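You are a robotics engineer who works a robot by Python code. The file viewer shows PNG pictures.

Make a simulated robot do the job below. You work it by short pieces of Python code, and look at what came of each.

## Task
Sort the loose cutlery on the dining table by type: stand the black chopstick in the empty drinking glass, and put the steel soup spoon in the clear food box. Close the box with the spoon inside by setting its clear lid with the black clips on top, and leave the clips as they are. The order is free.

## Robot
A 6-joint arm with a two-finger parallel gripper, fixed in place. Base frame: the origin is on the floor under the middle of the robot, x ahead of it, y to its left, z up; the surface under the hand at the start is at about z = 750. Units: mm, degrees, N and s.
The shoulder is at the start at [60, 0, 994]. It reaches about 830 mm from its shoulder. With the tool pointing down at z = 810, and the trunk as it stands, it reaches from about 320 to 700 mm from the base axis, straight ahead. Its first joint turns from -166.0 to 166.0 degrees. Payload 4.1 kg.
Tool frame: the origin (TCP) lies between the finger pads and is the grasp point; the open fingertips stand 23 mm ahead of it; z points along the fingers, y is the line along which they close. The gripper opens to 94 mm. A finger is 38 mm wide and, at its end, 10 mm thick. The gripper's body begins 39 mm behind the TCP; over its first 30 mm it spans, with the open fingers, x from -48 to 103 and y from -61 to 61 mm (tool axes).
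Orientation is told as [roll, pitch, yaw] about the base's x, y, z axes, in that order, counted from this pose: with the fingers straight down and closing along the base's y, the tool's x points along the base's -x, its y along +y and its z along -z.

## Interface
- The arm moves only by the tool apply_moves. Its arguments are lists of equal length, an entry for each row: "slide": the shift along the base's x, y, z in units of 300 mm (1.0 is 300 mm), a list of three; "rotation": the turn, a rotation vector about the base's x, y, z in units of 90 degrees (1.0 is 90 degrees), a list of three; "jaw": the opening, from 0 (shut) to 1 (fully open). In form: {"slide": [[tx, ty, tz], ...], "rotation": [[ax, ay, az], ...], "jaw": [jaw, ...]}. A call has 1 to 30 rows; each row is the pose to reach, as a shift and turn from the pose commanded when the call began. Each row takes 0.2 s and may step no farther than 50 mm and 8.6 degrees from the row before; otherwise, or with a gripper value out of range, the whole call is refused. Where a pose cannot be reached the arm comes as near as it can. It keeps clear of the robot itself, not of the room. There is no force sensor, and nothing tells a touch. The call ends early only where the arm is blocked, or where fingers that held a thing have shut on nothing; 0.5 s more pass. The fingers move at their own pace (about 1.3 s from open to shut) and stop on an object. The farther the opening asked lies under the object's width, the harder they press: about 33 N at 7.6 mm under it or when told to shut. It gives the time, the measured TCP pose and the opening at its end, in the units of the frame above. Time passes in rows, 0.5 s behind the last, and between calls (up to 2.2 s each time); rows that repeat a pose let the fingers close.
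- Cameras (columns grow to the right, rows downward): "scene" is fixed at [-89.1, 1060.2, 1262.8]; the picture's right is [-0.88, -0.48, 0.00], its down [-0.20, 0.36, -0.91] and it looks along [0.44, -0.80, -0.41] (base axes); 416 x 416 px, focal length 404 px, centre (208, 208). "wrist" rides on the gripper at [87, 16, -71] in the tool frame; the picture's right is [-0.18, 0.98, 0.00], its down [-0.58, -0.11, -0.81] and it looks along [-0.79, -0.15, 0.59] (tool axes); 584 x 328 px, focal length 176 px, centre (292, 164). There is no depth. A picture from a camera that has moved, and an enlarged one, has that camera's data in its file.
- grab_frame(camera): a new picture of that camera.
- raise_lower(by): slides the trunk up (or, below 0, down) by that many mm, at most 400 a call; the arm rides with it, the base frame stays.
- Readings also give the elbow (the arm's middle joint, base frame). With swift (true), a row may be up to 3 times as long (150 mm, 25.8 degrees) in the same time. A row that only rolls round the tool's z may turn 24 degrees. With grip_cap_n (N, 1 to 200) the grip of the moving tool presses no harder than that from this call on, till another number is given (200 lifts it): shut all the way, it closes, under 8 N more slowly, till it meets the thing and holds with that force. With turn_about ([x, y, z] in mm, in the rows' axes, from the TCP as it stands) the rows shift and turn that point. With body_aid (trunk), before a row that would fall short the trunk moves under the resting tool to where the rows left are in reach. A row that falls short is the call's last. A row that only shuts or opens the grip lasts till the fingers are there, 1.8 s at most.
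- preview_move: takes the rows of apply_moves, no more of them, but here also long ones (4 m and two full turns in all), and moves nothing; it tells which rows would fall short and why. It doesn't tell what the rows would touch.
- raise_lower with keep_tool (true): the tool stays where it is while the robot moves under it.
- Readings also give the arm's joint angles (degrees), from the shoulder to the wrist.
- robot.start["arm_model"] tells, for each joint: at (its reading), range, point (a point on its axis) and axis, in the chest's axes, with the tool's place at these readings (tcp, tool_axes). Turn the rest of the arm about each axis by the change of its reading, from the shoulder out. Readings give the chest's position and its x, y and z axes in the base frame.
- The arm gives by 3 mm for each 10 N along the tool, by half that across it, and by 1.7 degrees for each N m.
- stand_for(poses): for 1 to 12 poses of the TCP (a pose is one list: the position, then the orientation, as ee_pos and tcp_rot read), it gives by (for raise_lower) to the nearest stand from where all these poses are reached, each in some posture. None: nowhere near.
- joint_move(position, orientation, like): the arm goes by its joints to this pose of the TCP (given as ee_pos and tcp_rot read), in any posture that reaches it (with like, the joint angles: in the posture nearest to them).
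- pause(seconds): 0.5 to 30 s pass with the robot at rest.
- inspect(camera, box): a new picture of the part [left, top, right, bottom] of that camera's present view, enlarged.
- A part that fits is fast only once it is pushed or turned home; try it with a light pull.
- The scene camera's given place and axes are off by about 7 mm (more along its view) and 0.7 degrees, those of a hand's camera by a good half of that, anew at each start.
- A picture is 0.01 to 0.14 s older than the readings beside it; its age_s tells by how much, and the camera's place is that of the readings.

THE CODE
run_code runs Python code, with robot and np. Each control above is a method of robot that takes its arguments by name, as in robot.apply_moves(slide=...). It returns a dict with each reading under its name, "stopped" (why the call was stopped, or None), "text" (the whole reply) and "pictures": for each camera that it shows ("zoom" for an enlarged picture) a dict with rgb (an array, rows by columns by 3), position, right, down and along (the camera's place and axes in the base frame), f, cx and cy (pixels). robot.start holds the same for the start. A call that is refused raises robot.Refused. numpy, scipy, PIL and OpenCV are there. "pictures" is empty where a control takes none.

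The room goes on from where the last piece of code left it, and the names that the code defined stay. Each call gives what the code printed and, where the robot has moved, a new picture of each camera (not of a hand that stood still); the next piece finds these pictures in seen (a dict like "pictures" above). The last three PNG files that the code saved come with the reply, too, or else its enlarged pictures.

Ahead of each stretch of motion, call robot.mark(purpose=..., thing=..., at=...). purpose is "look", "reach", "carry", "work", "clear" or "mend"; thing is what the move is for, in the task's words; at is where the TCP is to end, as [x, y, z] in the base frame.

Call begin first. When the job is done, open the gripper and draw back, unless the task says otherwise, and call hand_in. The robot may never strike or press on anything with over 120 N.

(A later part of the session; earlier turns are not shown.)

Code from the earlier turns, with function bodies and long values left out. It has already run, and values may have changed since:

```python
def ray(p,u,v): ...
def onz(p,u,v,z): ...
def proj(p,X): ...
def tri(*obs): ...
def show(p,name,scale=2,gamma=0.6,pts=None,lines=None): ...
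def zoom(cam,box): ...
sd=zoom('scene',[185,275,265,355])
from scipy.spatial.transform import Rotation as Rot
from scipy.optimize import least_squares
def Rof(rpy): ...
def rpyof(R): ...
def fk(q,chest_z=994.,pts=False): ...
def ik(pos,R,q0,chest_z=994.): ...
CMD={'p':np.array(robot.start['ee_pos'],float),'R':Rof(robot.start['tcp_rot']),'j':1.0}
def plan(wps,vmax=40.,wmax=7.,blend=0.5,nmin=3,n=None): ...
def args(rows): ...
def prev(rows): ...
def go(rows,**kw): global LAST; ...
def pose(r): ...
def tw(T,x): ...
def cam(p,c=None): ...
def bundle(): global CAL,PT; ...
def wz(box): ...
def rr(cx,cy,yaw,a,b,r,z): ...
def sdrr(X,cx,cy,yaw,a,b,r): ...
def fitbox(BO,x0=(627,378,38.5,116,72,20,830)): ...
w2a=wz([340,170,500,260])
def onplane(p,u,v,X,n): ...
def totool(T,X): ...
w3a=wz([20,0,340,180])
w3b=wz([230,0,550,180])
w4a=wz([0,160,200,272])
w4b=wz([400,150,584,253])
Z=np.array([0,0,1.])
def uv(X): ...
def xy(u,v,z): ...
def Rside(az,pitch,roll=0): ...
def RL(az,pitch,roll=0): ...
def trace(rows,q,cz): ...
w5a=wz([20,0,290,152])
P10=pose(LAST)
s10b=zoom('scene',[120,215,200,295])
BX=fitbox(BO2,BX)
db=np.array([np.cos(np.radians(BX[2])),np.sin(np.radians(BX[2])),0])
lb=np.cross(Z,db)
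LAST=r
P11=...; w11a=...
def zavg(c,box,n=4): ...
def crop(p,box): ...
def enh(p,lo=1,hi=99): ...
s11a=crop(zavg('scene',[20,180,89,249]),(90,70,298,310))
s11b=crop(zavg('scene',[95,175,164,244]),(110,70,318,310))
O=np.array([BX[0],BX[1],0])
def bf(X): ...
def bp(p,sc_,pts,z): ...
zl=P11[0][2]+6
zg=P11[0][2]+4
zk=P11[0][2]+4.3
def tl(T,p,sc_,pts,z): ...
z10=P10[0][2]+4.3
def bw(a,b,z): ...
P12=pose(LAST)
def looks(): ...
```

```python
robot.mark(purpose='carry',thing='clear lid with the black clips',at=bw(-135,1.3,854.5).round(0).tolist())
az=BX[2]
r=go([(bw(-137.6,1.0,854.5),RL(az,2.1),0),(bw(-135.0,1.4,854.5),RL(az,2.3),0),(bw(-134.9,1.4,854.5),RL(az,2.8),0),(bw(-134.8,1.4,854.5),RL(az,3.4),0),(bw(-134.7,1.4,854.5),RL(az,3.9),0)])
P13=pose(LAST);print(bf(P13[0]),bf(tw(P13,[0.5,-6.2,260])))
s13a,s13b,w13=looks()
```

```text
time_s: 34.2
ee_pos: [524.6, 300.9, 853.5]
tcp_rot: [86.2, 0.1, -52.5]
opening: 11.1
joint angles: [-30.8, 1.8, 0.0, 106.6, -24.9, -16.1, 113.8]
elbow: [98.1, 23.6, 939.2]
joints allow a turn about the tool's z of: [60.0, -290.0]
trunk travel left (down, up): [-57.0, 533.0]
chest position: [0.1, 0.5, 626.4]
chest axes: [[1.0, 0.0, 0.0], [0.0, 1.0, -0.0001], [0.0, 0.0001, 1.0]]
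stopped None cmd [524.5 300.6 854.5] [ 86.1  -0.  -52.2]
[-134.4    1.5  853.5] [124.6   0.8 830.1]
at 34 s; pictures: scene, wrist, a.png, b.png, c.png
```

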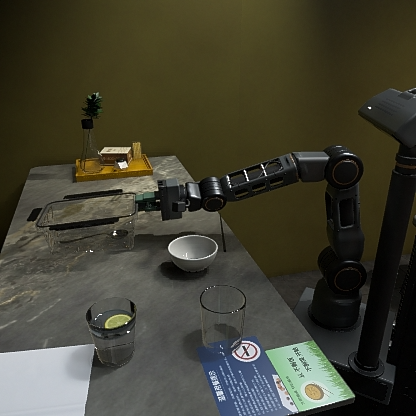

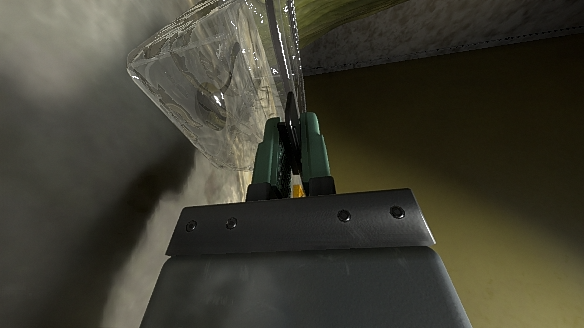

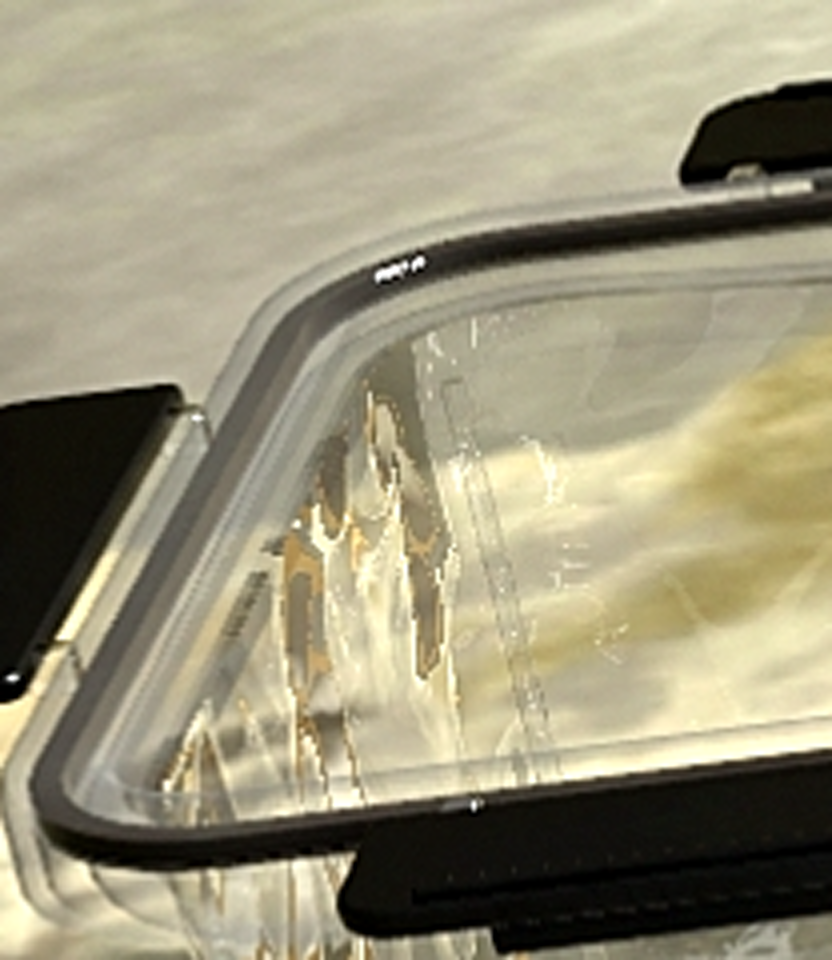

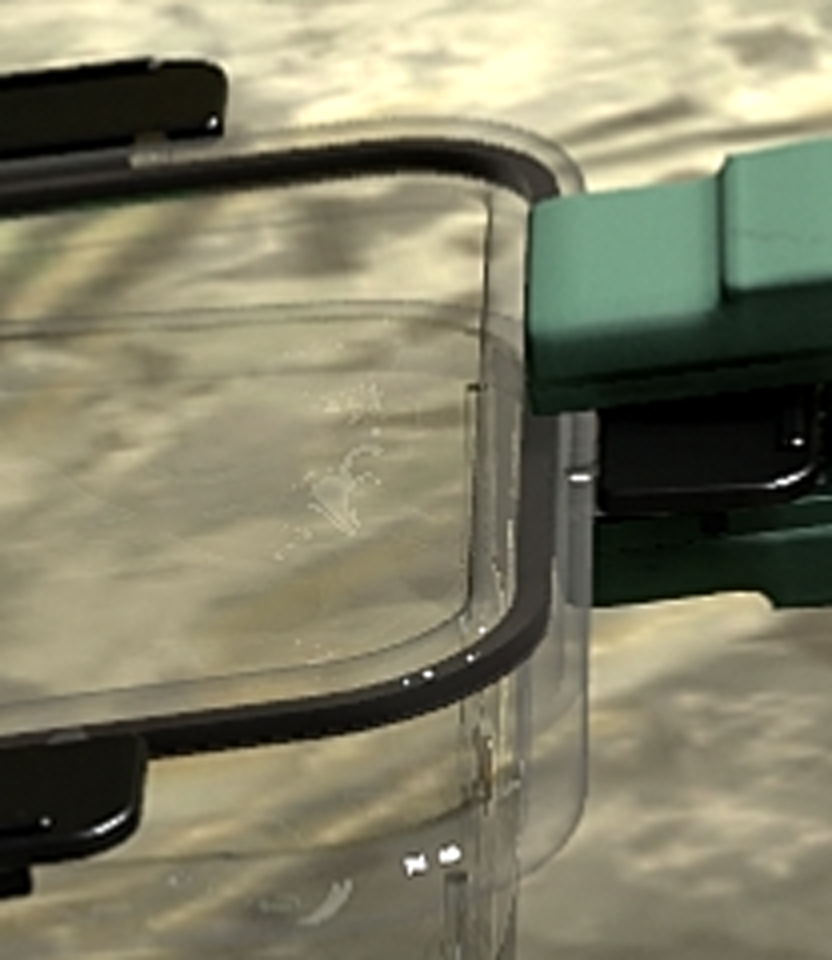

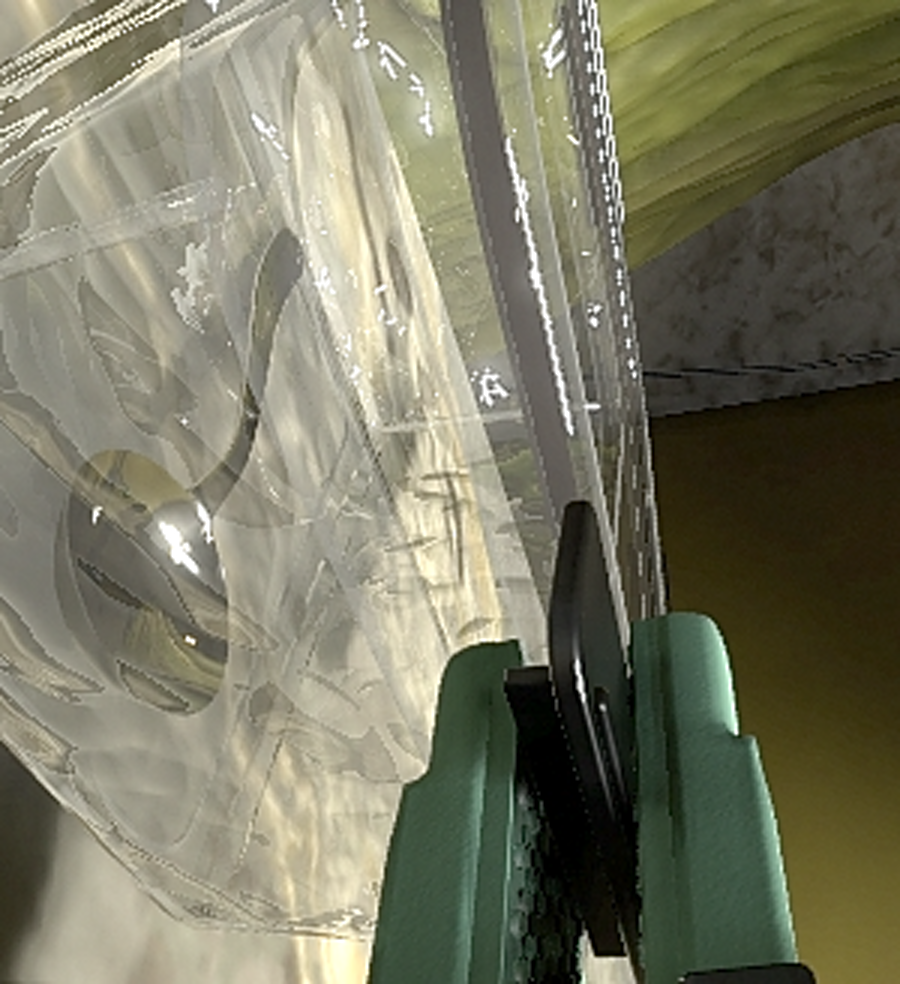

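```python
robot.mark(purpose='carry',thing='clear lid with the black clips',at=bw(-141,1.4,835).round(0).tolist())
j=0.175
r=go([(bw(-135.5,1.4,856.8),RL(az,4.5),0),(bw(-135.5,1.4,856.8),RL(az,4.5),j),(bw(-138,1.4,856.8),RL(az,4.5),j),(bw(-140.6,1.4,856.8),RL(az,4.5),j)])
P14=pose(LAST);print(bf(P14[0]),bf(tw(P14,[0,-18,23])))
s14a,s14b,w14=looks()
```

```text
time_s: 35.7
ee_pos: [518.8, 296.6, 856.0]
tcp_rot: [85.5, -0.1, -52.1]
opening: 16.5
joint angles: [-30.5, 0.7, 0.0, 107.0, -28.9, -15.0, 117.3]
elbow: [93.1, 20.5, 938.3]
joints allow a turn about the tool's z of: [50.0, -290.0]
trunk travel left (down, up): [-57.0, 533.0]
chest position: [0.1, 0.4, 626.4]
chest axes: [[1.0, 0.0, 0.0001], [0.0, 1.0, 0.0], [-0.0001, 0.0, 1.0]]
stopped None cmd [519.8 297.  856.8] [ 85.5   0.  -52.2]
[-141.6    1.7  856. ] [-120.1    1.7  836.3]
at 36 s; pictures: scene, wrist, a.png, b.png, c.png
```

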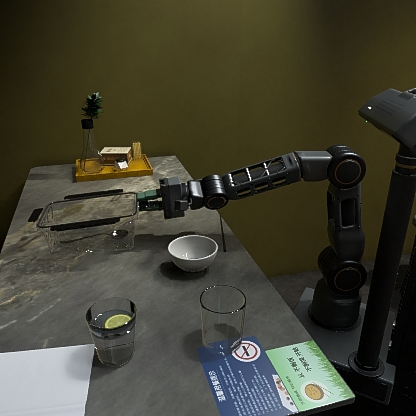

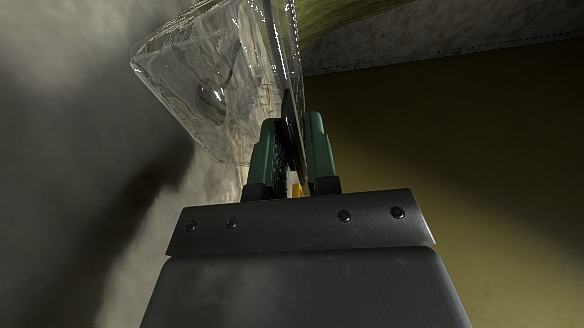

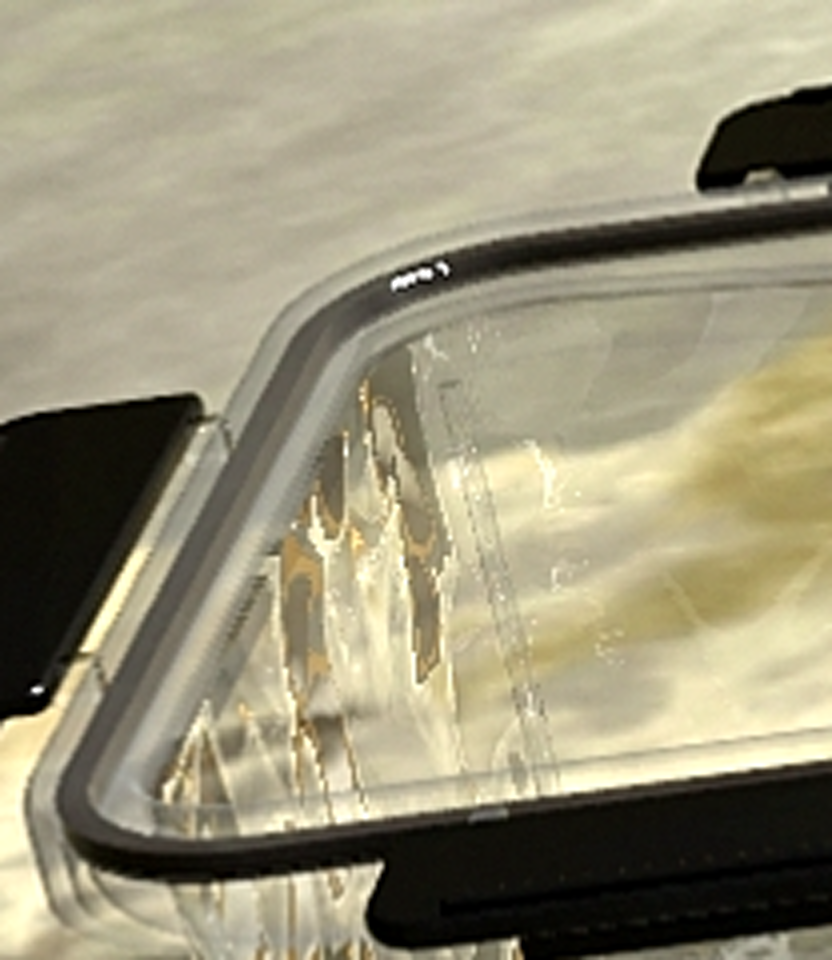

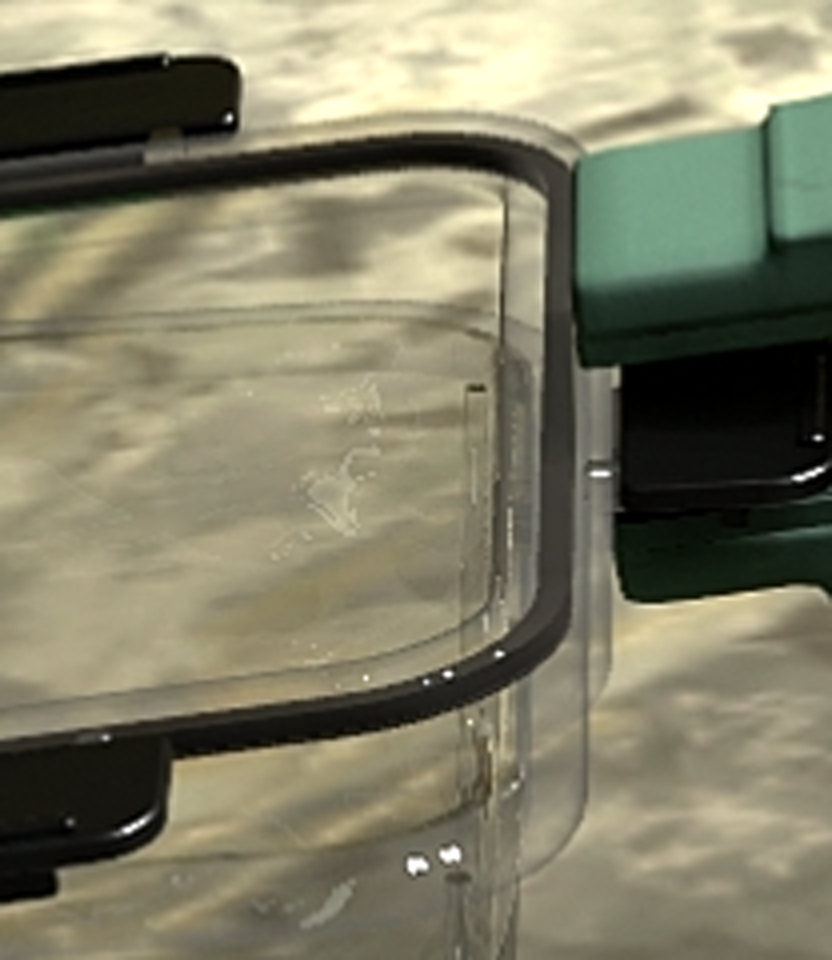

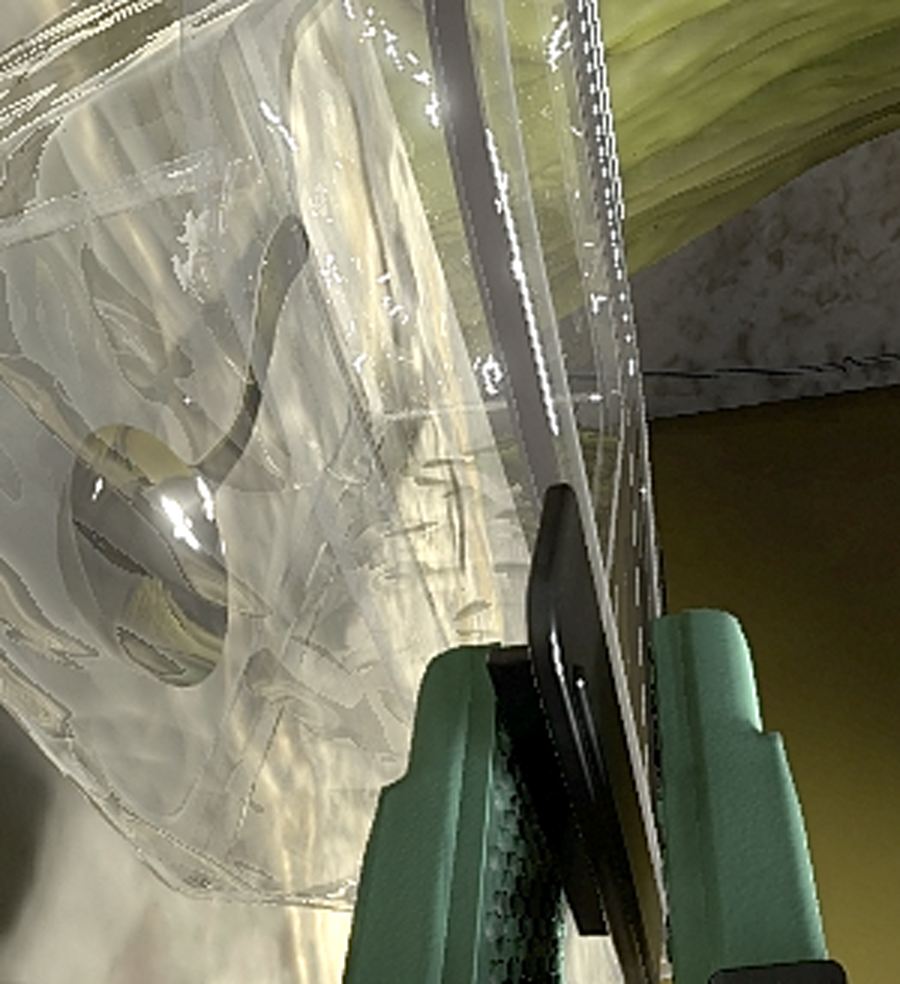

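```python
rows=plan([(bw(-140.8,1.4,835.5),RL(az,0.5),j)],vmax=5)
rows[-1]=(rows[-1][0],rows[-1][1],0.3)
r=go(rows)
P15=pose(LAST);print(bf(P15[0]))
s15a,s15b,w15=looks()
```

```text
time_s: 37.6
ee_pos: [519.9, 297.4, 836.2]
tcp_rot: [89.4, 0.0, -52.4]
opening: 28.1
joint angles: [-30.6, 2.1, 0.0, 111.3, -18.0, -23.8, 106.4]
elbow: [100.4, 25.4, 937.0]
joints allow a turn about the tool's z of: [60.0, -280.0]
trunk travel left (down, up): [-57.0, 533.0]
chest position: [0.1, 0.5, 626.4]
chest axes: [[1.0, 0.0, 0.0], [0.0, 1.0, -0.0001], [0.0, 0.0001, 1.0]]
stopped None cmd [519.6 296.9 835.5] [ 89.5  -0.  -52.2]
[-140.3    1.7  836.2]
at 38 s; pictures: scene, wrist, a.png, b.png, c.png
```

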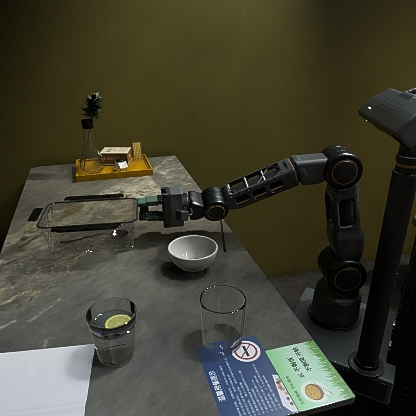

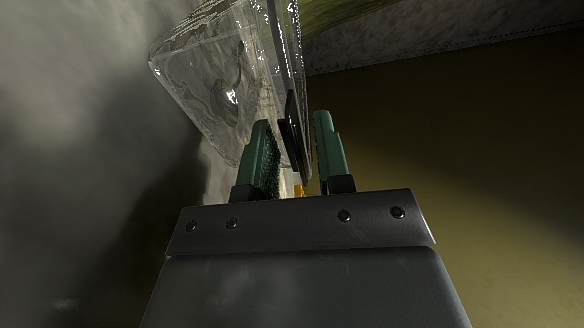

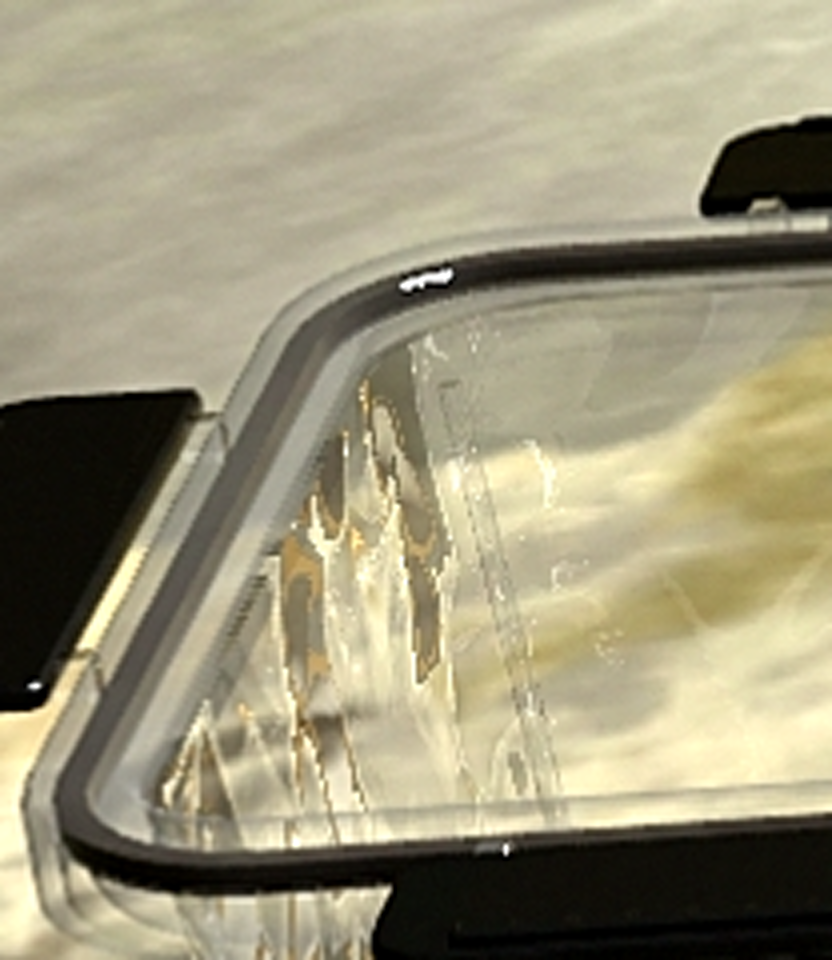

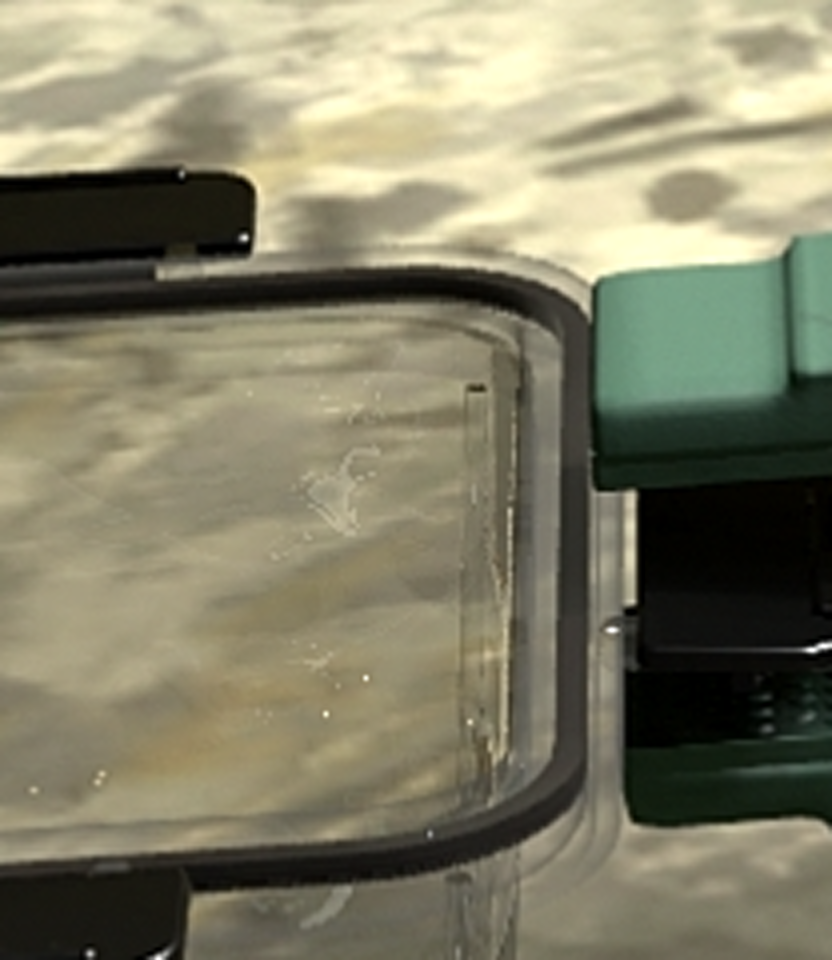

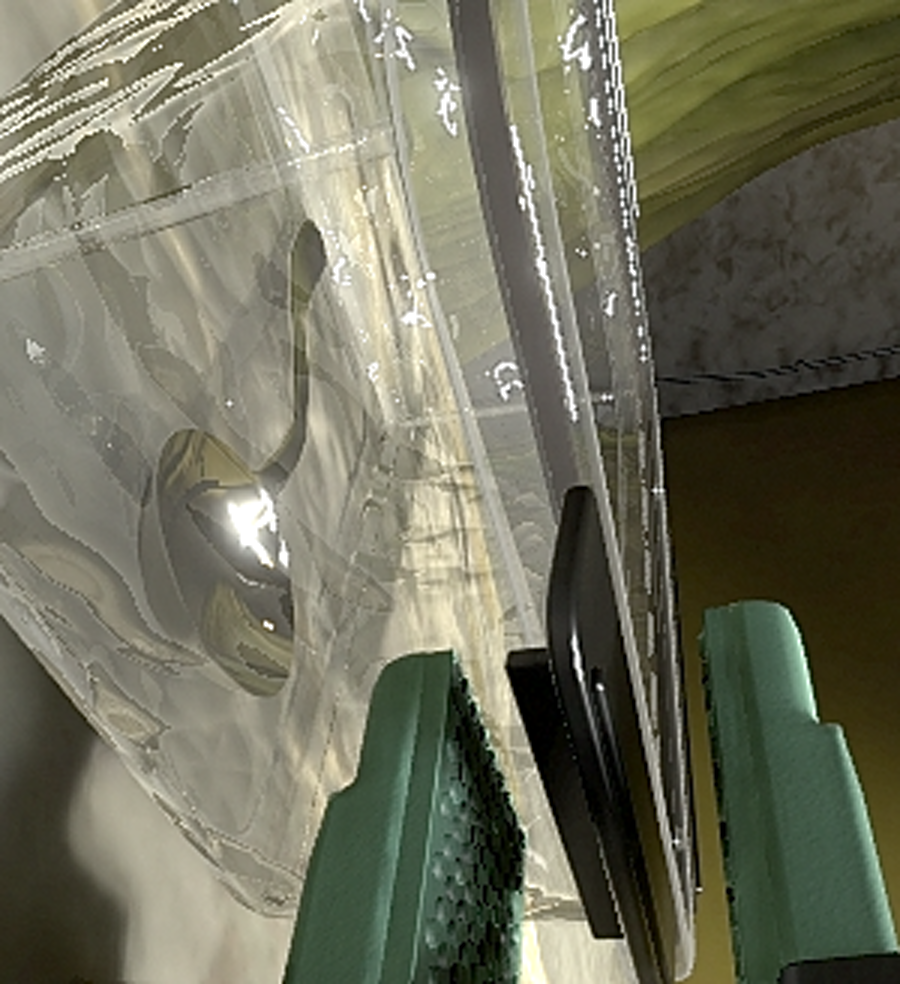

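```python
zk=840
print('right',bp(s15a,4,[(770,213)],zk),bp(s15b,4,[(180,254)],zk),'left',bp(s15a,4,[(495,850)],zk),bp(s15b,4,[(110,868)],zk))
print('skirt',[bf(onplane(cam(crop(w15,(100,0,400,328))),u/3,v/3,O-db*119.8,db)) for u,v in [(400,200),(528,640)]])
w15a=wz([210,70,370,160]);show(w15a,'a.png',2,0.5)
s15=zoom('scene',[20,160,170,270]);show(s15,'b.png',2.5,0.6)
s15c=zoom('scene',[185,190,265,270]);show(s15c,'c.png',2,0.6)
```

```text
right [[74.2, -79.1]] [[-69.3, -79.3]] left [[75.0, 81.9]] [[-69.0, 82.3]]
skirt [array([-119.8,   64.6,  829.4]), array([-119.8,   20. ,  829.3])]
at 38 s; pictures: a.png, b.png, c.png
```

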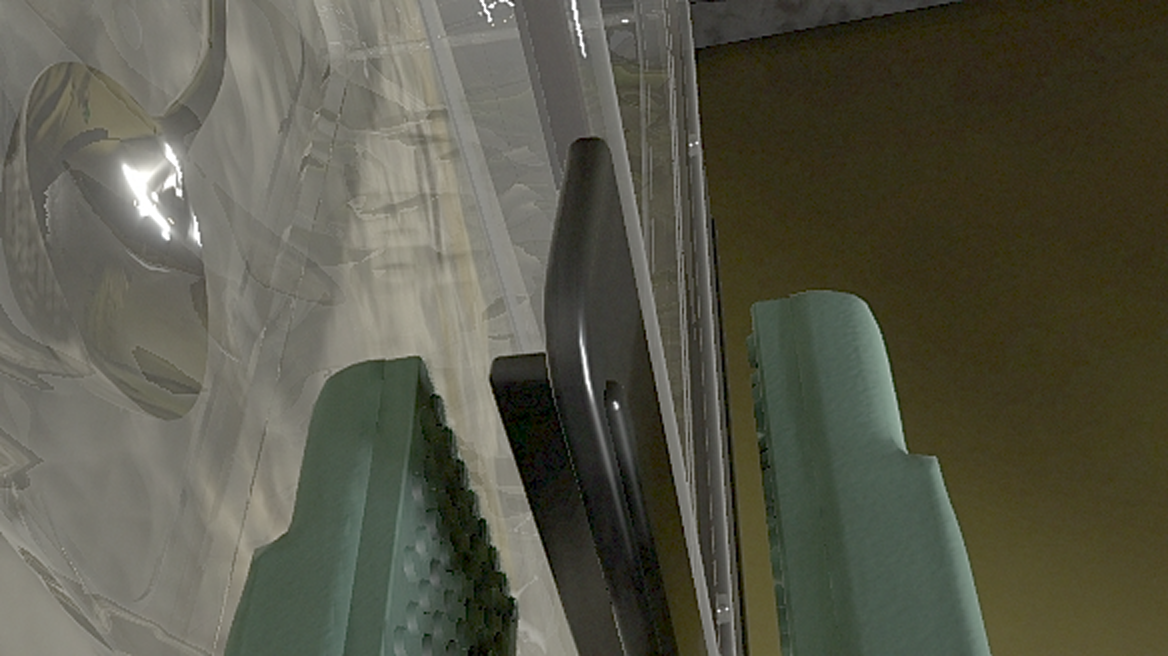

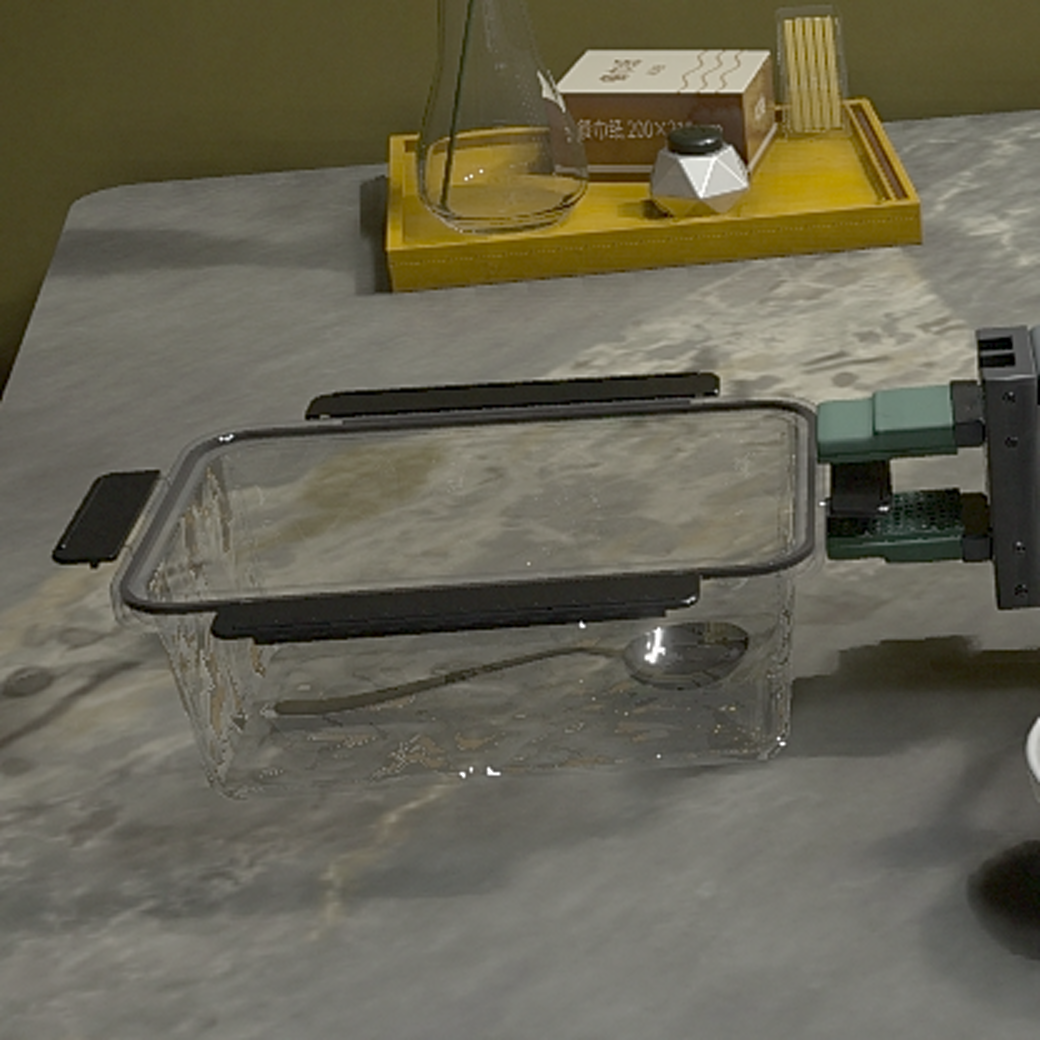

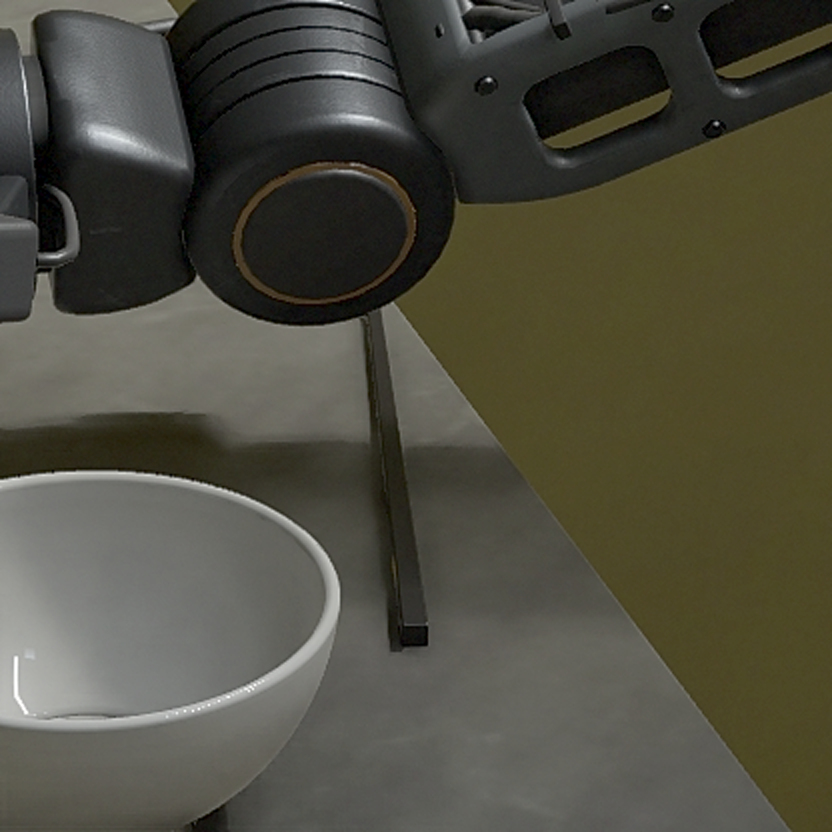

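```python
ce=onz(cam(s15c),415/2,626/2,756);ct=PT['ctip']
print('end',ce,'tip',ct,'mid',[onz(cam(w5a),u/2,v/2,z) for u,v,z in [(370,130,755.5),(372,350,754.5),(373,560,753.5)]])
c=(ce-ct);c[2]=0;Lc=np.linalg.norm(c);c/=Lc;print(Lc,np.degrees(np.arctan2(c[1],c[0])))
n=np.cross(Z,c);print([round(float((onz(cam(w5a),u/2,v/2,z)-ce)@n),1) for u,v,z in [(370,130,755.5),(372,350,754.5),(373,560,753.5)]])
# glass
rimpts=[(153,250),(636,260),(390,105),(400,402),(215,152),(570,155),(210,352),(580,358)]
basepts=[(388,826),(250,785),(530,785),(205,742)]
def f(x):
    a=[np.linalg.norm(onz(cam(sd),u/2,v/2,x[2])[:2]-x[:2])-x[3] for u,v in rimpts]
    b=[np.linalg.norm(onz(cam(sd),u/2,v/2,751)[:2]-x[:2])-x[4] for u,v in basepts+[(182,690),(593,690)]]
    e=[np.linalg.norm(onz(cam(sd),u/2,v/2,x[5])[:2]-x[:2])-x[6] for u,v in [(390,503),(203,635),(574,635),(390,768),(260,535),(520,540),(260,735)]]
    return a+b+e
s=least_squares(f,[163,552,840,40,36,760,33]);GLS=s.x;print(GLS,s.fun)
Rc=np.c_[c,np.cross(-Z,c),-Z];Gc=ce-c*140;Gc[2]=774.3
RET=bw(-190,1.4,838);RRET=RL(az,2)
cz=626.4
q1,e=ik(RET,RRET,LAST['joint angles'],cz);print(q1,e)
PC=Gc+Z*45
q2,e=ik(PC,Rc,[-25,0,0,80,0,100,85],cz);print(q2,e,ik(Gc,Rc,q2,cz),rpyof(Rc))
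for t in np.linspace(0,1,9):
    T_=fk(q1+(q2-q1)*t,cz);print(bf(T_[0]),'low tip',bf(tw(T_,[0,-25,23])),'cam',tw(T_,[115,4,-78]))
```

```text
end [306. 269. 756.] tip [421.5  72.1 752.7] mid [array([339.5, 211.9, 755.5]), array([366.3, 166.2, 754.5]), array([404.4, 101.2, 753.5])]
228.24847068432132 120.39891156008788
[0.0, -0.0, 0.1]
[169.1 551.2 841.3  40.1  35.7 760.6  32.8] [-0.4 -0.2  0.2 -0.6 -0.2  0.1  0.4  0.6  0.3  0.  -0.4 -0.1  0.2 -0.
  0.1 -0.8 -0.7  0.   0.1  0.6  0.8]
[-29.4  -7.    0.  119.7 -22.6 -22.2 110.8] 2.4749265912335267e-13
[-25.1  -3.8   0.   90.4  -0.   93.4  84.7] 1.0735172463676496e-13 (array([-25.1,  -4.6,   0. ,  98.9,  -0. ,  85.7,  84.7]), 1.8425892929992481e-13) [  0.    0.  -59.6]
[-190.     1.4  838. ] low tip [-167.9    1.4  812.2] cam [348.8 309.9 844.7]
[-188.2  -21.5  825.7] low tip [-171.1  -24.   796.4] cam [371.2 308.  843. ]
[-194.5  -39.5  813.8] low tip [-183.4  -43.3  781.9] cam [385.8 302.4 841.1]
[-208.1  -51.7  803.5] low tip [-203.4  -55.5  770.1] cam [392.2 294.8 840.4]
[-227.7  -57.4  796.1] low tip [-229.7  -60.3  762.3] cam [390.5 286.  842.1]
[-252.3  -56.9  793. ] low tip [-260.8  -58.3  760.2] cam [381.2 277.  847.7]
[-280.7  -51.   795.3] low tip [-295.3  -50.7  764.6] cam [365.7 268.  858.2]
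[-311.8  -41.   803.9] low tip [-331.9  -39.   776.6] cam [345.4 259.  874.6]
[-344.7  -28.6  819.3] low tip [-369.5  -25.4  796.3] cam [322.1 249.4 897.3]
at 38 s; pictures: none, as the robot has not moved
```

```python
RET=bw(-205,1.4,878);RRET=RL(az,2);PC=Gc+Z*58
q1,e1=ik(RET,RRET,LAST['joint angles'],cz);q2,e2=ik(PC,Rc,q2,cz);print(q1,q2,e1,e2)
print('lowest',min(tw(fk(q1+(q2-q1)*t,cz),[0,-25,23])[2] for t in np.linspace(0,1,21)))
rows=plan([(bw(-195,1.4,836),RL(az,0.5),0.3),(RET,RRET,0.3)],blend=[(0.35,0.5)],vmax=22)
for x in rows: print(bf(x[0]))
prev(rows)
robot.mark(purpose='clear',thing='clear lid with the black clips',at=RET.round(0).tolist())
r=go(rows)
w16=wz([130,0,450,180]);show(w16,'a.png',2,0.6)
robot.mark(purpose='reach',thing='black chopstick',at=Gc.round(0).tolist())
r=robot.joint_move(position=PC.tolist(),orientation=rpyof(Rc).tolist(),like=q2.tolist());LAST=r;print(r['text'],r['stopped'],PC)
CMD.update(p=PC.copy(),R=Rc.copy())
P17=pose(LAST)
w17=wz([130,0,450,180]);show(cam(w17),'b.png',2,0.6,pts=[ce+(ct-ce)*t for t in np.linspace(0.3,1,8)])
s17=zoom('scene',[185,180,265,260]);show(s17,'c.png',2,0.6)
```

```text
[-29.  -11.5   0.  117.  -33.4 -16.1 122. ] [-25.1  -3.3   0.   87.7  -0.   95.6  84.7] 3.164156326240887e-13 1.248136454946461e-13
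lowest 785.7722036669405
[-146.9    1.4  835.6]
[-159.2    1.4  835.7]
[-177.5    1.4  835.9]
[-193.7    1.4  843.4]
[-200.7    1.4  860.1]
[-203.6    1.4  872. ]
[-205.     1.4  878. ]
7 rows: every row is in reach
time_s: 39.5
ee_pos: [468.9, 258.3, 878.0]
tcp_rot: [88.0, 0.2, -52.2]
opening: 28.1
joint angles: [-29.0, -11.4, 0.0, 117.0, -33.3, -16.1, 122.1]
elbow: [36.7, -12.7, 940.0]
joints allow a turn about the tool's z of: [50.0, -290.0]
trunk travel left (down, up): [-57.0, 533.0]
chest position: [0.1, 0.5, 626.4]
chest axes: [[1.0, 0.0, 0.0], [0.0, 1.0, -0.0001], [0.0, 0.0001, 1.0]]
stopped None cmd [468.9 257.5 878. ] [ 88.    0.  -52.2]
time_s: 42.3
ee_pos: [376.5, 147.8, 833.3]
tcp_rot: [0.1, 0.1, -59.6]
opening: 28.1
joint angles: [-25.0, -3.5, 0.0, 88.0, 0.1, 95.3, 84.6]
elbow: [75.4, 4.2, 941.0]
trunk travel left (down, up): [-57.0, 533.0]
chest position: [0.1, 0.4, 626.4]
chest axes: [[1.0, 0.0, 0.0], [0.0, 1.0, 0.0], [0.0, 0.0, 1.0]] None [376.8 148.2 832.3]
at 42 s; pictures: scene, wrist, a.png, b.png, c.png
```

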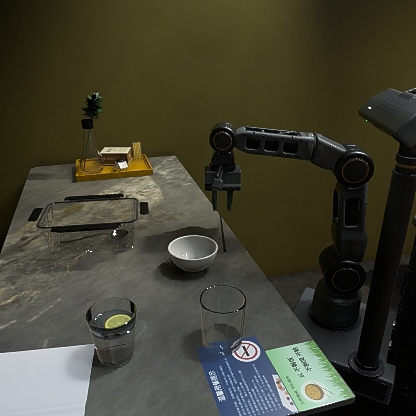

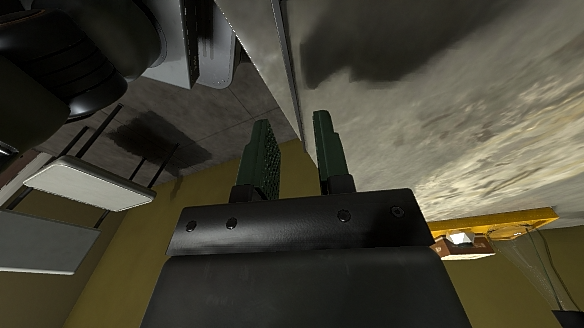

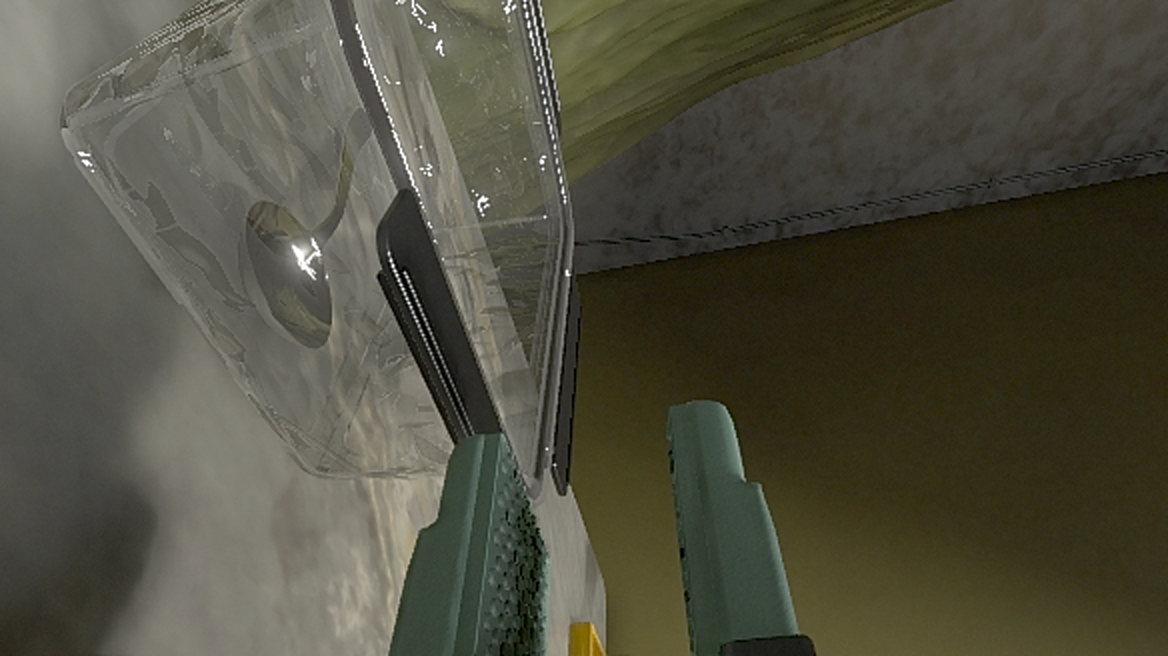

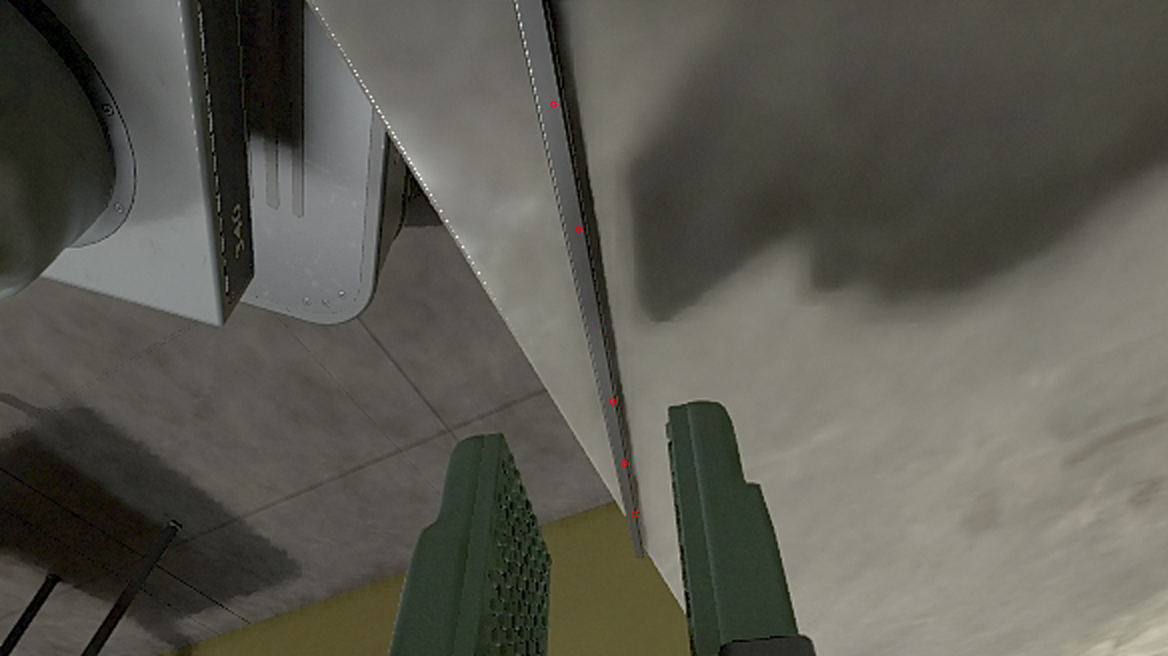

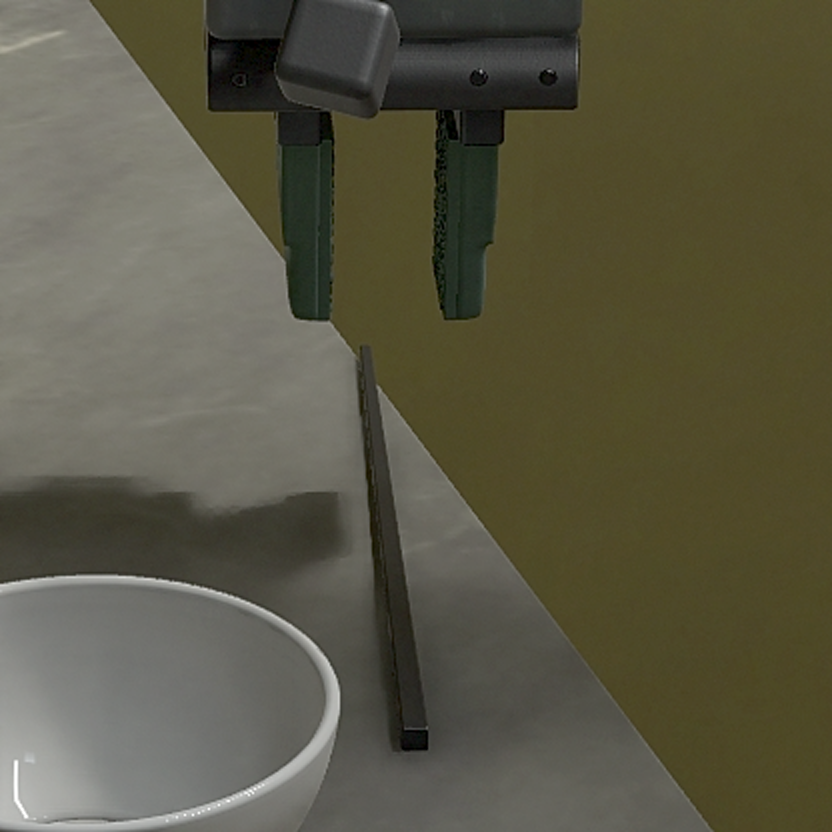

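```python
robot.mark(purpose='reach',thing='black chopstick',at=Gc.round(0).tolist())
p=Gc.copy();p[2]=773.7
rows=plan([(p,Rc,0.2)],vmax=18)
rows+=[(p,Rc,0.0)]
r=go(rows)
P18=pose(LAST)
w18=wz([130,0,450,180]);show(cam(w18),'b.png',2,0.5)
s18=zoom('scene',[185,180,265,260]);show(s18,'c.png',2,0.5)
```

```text
time_s: 44.3
ee_pos: [376.7, 148.6, 772.8]
tcp_rot: [0.0, 0.0, -59.6]
opening: 3.6
joint angles: [-25.1, -4.6, 0.0, 99.1, 0.1, 85.4, 84.7]
elbow: [70.8, 6.3, 943.2]
joints allow a turn about the tool's z of: [80.0, -250.0]
trunk travel left (down, up): [-57.0, 533.0]
chest position: [0.1, 0.5, 626.4]
chest axes: [[1.0, 0.0, 0.0], [0.0, 1.0, -0.0001], [0.0, 0.0001, 1.0]]
stopped None cmd [376.8 148.2 773.7] [  0.    0.  -59.6]
at 44 s; pictures: scene, wrist, b.png, c.png
```

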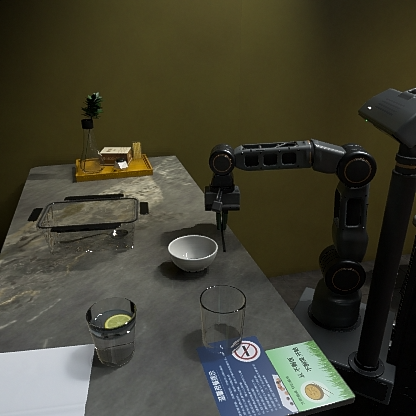

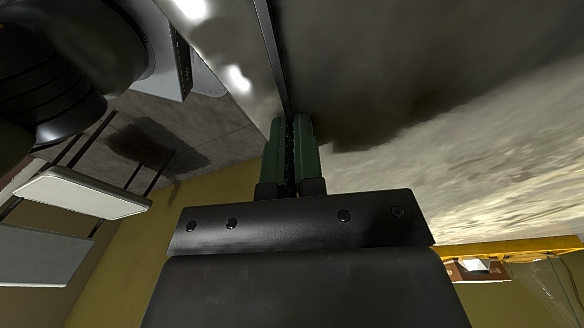

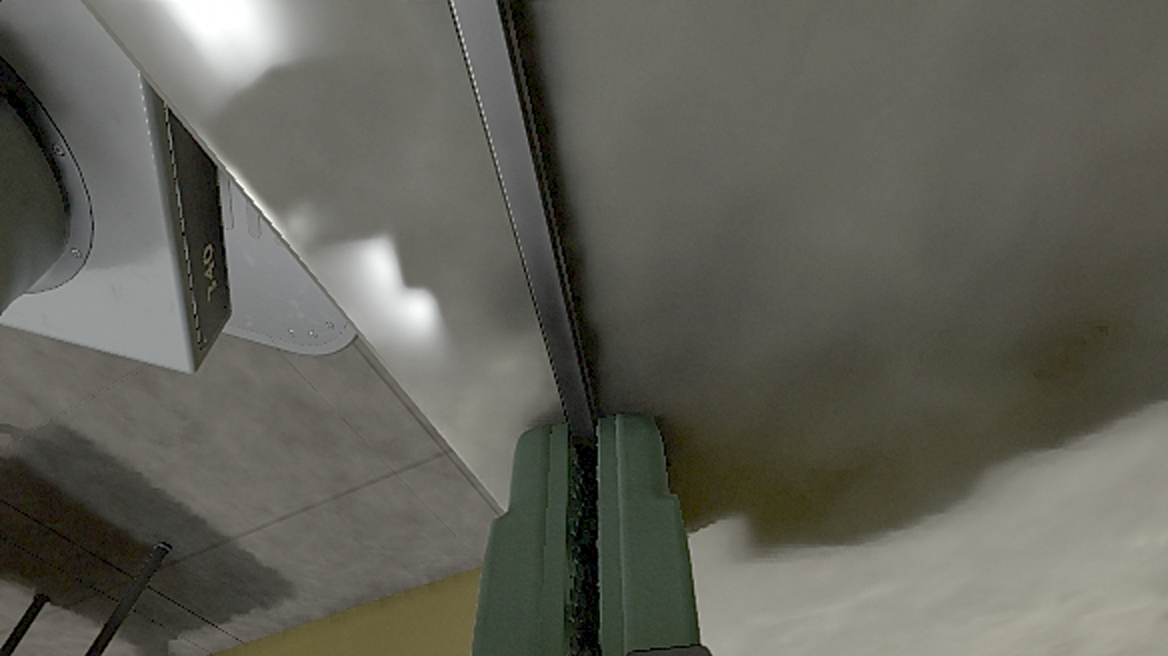

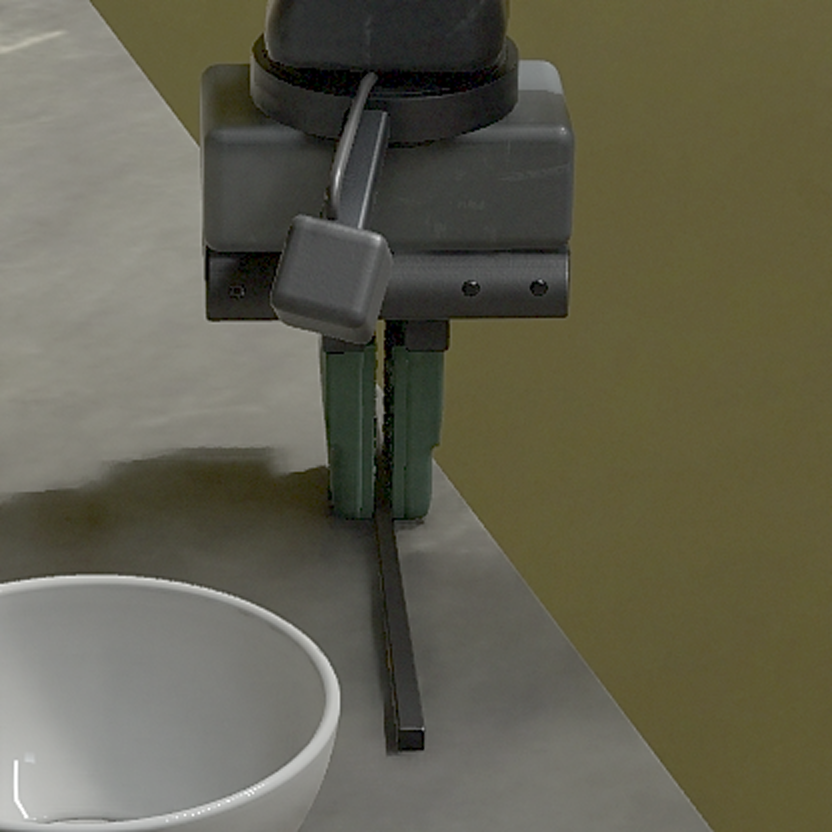

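```python
E=np.array([139.5,0,20.]);ag=72
dg=np.array([np.cos(np.radians(ag)),np.sin(np.radians(ag)),0]);GC=np.array([GLS[0],GLS[1],0])
def gpose(r_,z,lean):
    R=Rside(ag,lean,90);return GC+dg*r_+Z*z-R@E,R
pa,Ra=gpose(8,858,22);print(Ra,pa)
Rm=Rot.from_rotvec(Rot.from_matrix(Ra@Rc.T).as_rotvec()*0.12).as_matrix()@Rc
rows=plan([(CMD['p']+Z*45,Rc,0),(np.array([370,215,925.]),Rm,0),(pa+Z*15,Ra,0),(pa,Ra,0)],blend=[(.5,.3),(.5,.25),(.15,.9)],vmax=36,wmax=7.8)
q=LAST['joint angles']
for x in rows:
    q,e=ik(x[0],x[1],q,cz);print(x[0],'end',tw(x,E),q,round(e,1))
prev(rows)
print(ik(*gpose(-24,765,34),q,cz))
```

```text
[[-0.1 -1.   0.3]
 [-0.4  0.3  0.9]
 [-0.9 -0.  -0.4]] [182.  590.8 994.8]
[376.8 148.2 785.2] end [306.3 268.5 765.2] [-25.1  -4.5   0.   97.   -0.   87.5  84.7] 0.0
[376.7 149.5 808.1] end [305.6 269.5 787.9] [-25.3  -4.1   0.   92.7  -0.1  91.3  84.7] 0.0
[375.4 162.1 840.1] end [299.8 278.9 817.9] [-27.6  -3.2   0.   86.3  -0.7  95.   84.3] 0.0
[373.6 180.1 869.5] end [291.7 292.  844.2] [-30.7  -1.8   0.   79.7  -1.8  97.7  83.6] 0.0
[369.1 201.6 896. ] end [280.  306.7 866.2] [-34.7  -0.5   0.   73.7  -3.2  99.2  82.4] 0.0
[360.5 226.5 914.8] end [263.5 322.1 878.8] [-39.5   0.1   0.   70.   -5.3  98.4  80.6] 0.0
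[350.6 250.5 927.4] end [247.1 335.9 884.4] [-44.2   0.1   0.   68.2  -7.5  96.3  78.6] 0.0
[340.  273.9 936.5] end [231.7 348.6 885.9] [-48.8   0.1   0.   67.4  -9.8  93.4  76.6] 0.0
[328.9 297.  943.3] end [217.6 360.6 884.8] [-53.2  -0.1   0.   67.2 -12.1  90.1  74.5] 0.0
[317.6 319.8 948.7] end [205.  372.1 882. ] [-57.3  -0.1   0.   67.4 -14.4  86.5  72.3] 0.0
[306.2 342.6 953.8] end [194.1 383.7 878.9] [-61.2   0.    0.   67.5 -16.6  82.7  69.8] 0.0
[294.8 365.3 958.9] end [185.1 395.5 875.8] [-64.6   0.5   0.   67.4 -18.7  78.9  67. ] 0.0
[283.4 388.1 964.1] end [177.8 407.7 872.8] [-67.8   1.2   0.   67.1 -20.5  75.1  63.9] 0.0
[272.  410.9 969.2] end [172.3 420.4 870.1] [-70.5   2.2   0.   66.6 -22.   71.2  60.5] 0.0
[260.6 433.7 974.4] end [168.3 434.  867.9] [-72.9   3.4   0.   65.7 -23.   67.3  56.6] 0.0
[249.2 456.4 979.5] end [165.8 448.4 866.2] [-74.9   4.8   0.   64.5 -23.6  63.4  52.2] 0.0
[237.8 479.2 984.6] end [164.6 464.  865.2] [-76.5   6.6   0.   62.9 -23.6  59.6  47.2] 0.0
[226.4 502.  989.8] end [164.6 480.7 865. ] [-77.8   8.7   0.   60.8 -22.9  56.   41.5] 0.0
[215.  524.8 994.9] end [165.5 498.7 865.6] [-78.9  11.2   0.   58.  -21.3  52.7  34.9] 0.0
[203.6 547.5 999.9] end [167.2 518.  867. ] [-79.7  14.1   0.   54.4 -18.7  49.9  27.5] 0.0
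[ 192.2  570.3 1003.1] end [169.3 538.8 867.6] [-80.3  17.4   0.   50.4 -15.2  47.5  19.3] 0.0
[ 184.6  585.5 1002.2] end [171.  553.5 865.6] [-80.6  19.6   0.   48.1 -12.5  45.7  13.5] 0.0
[182.  590.8 994.8] end [171.6 558.8 858. ] [-80.7  19.4   0.   50.  -11.8  43.4  11.9] 0.0
23 rows: every row is in reach
(array([-80.4,  16.5,   0. ,  66.8, -10.6,  41.5,  12.7]), 8.245052756400003e-14)
at 44 s; pictures: scene, wrist
```

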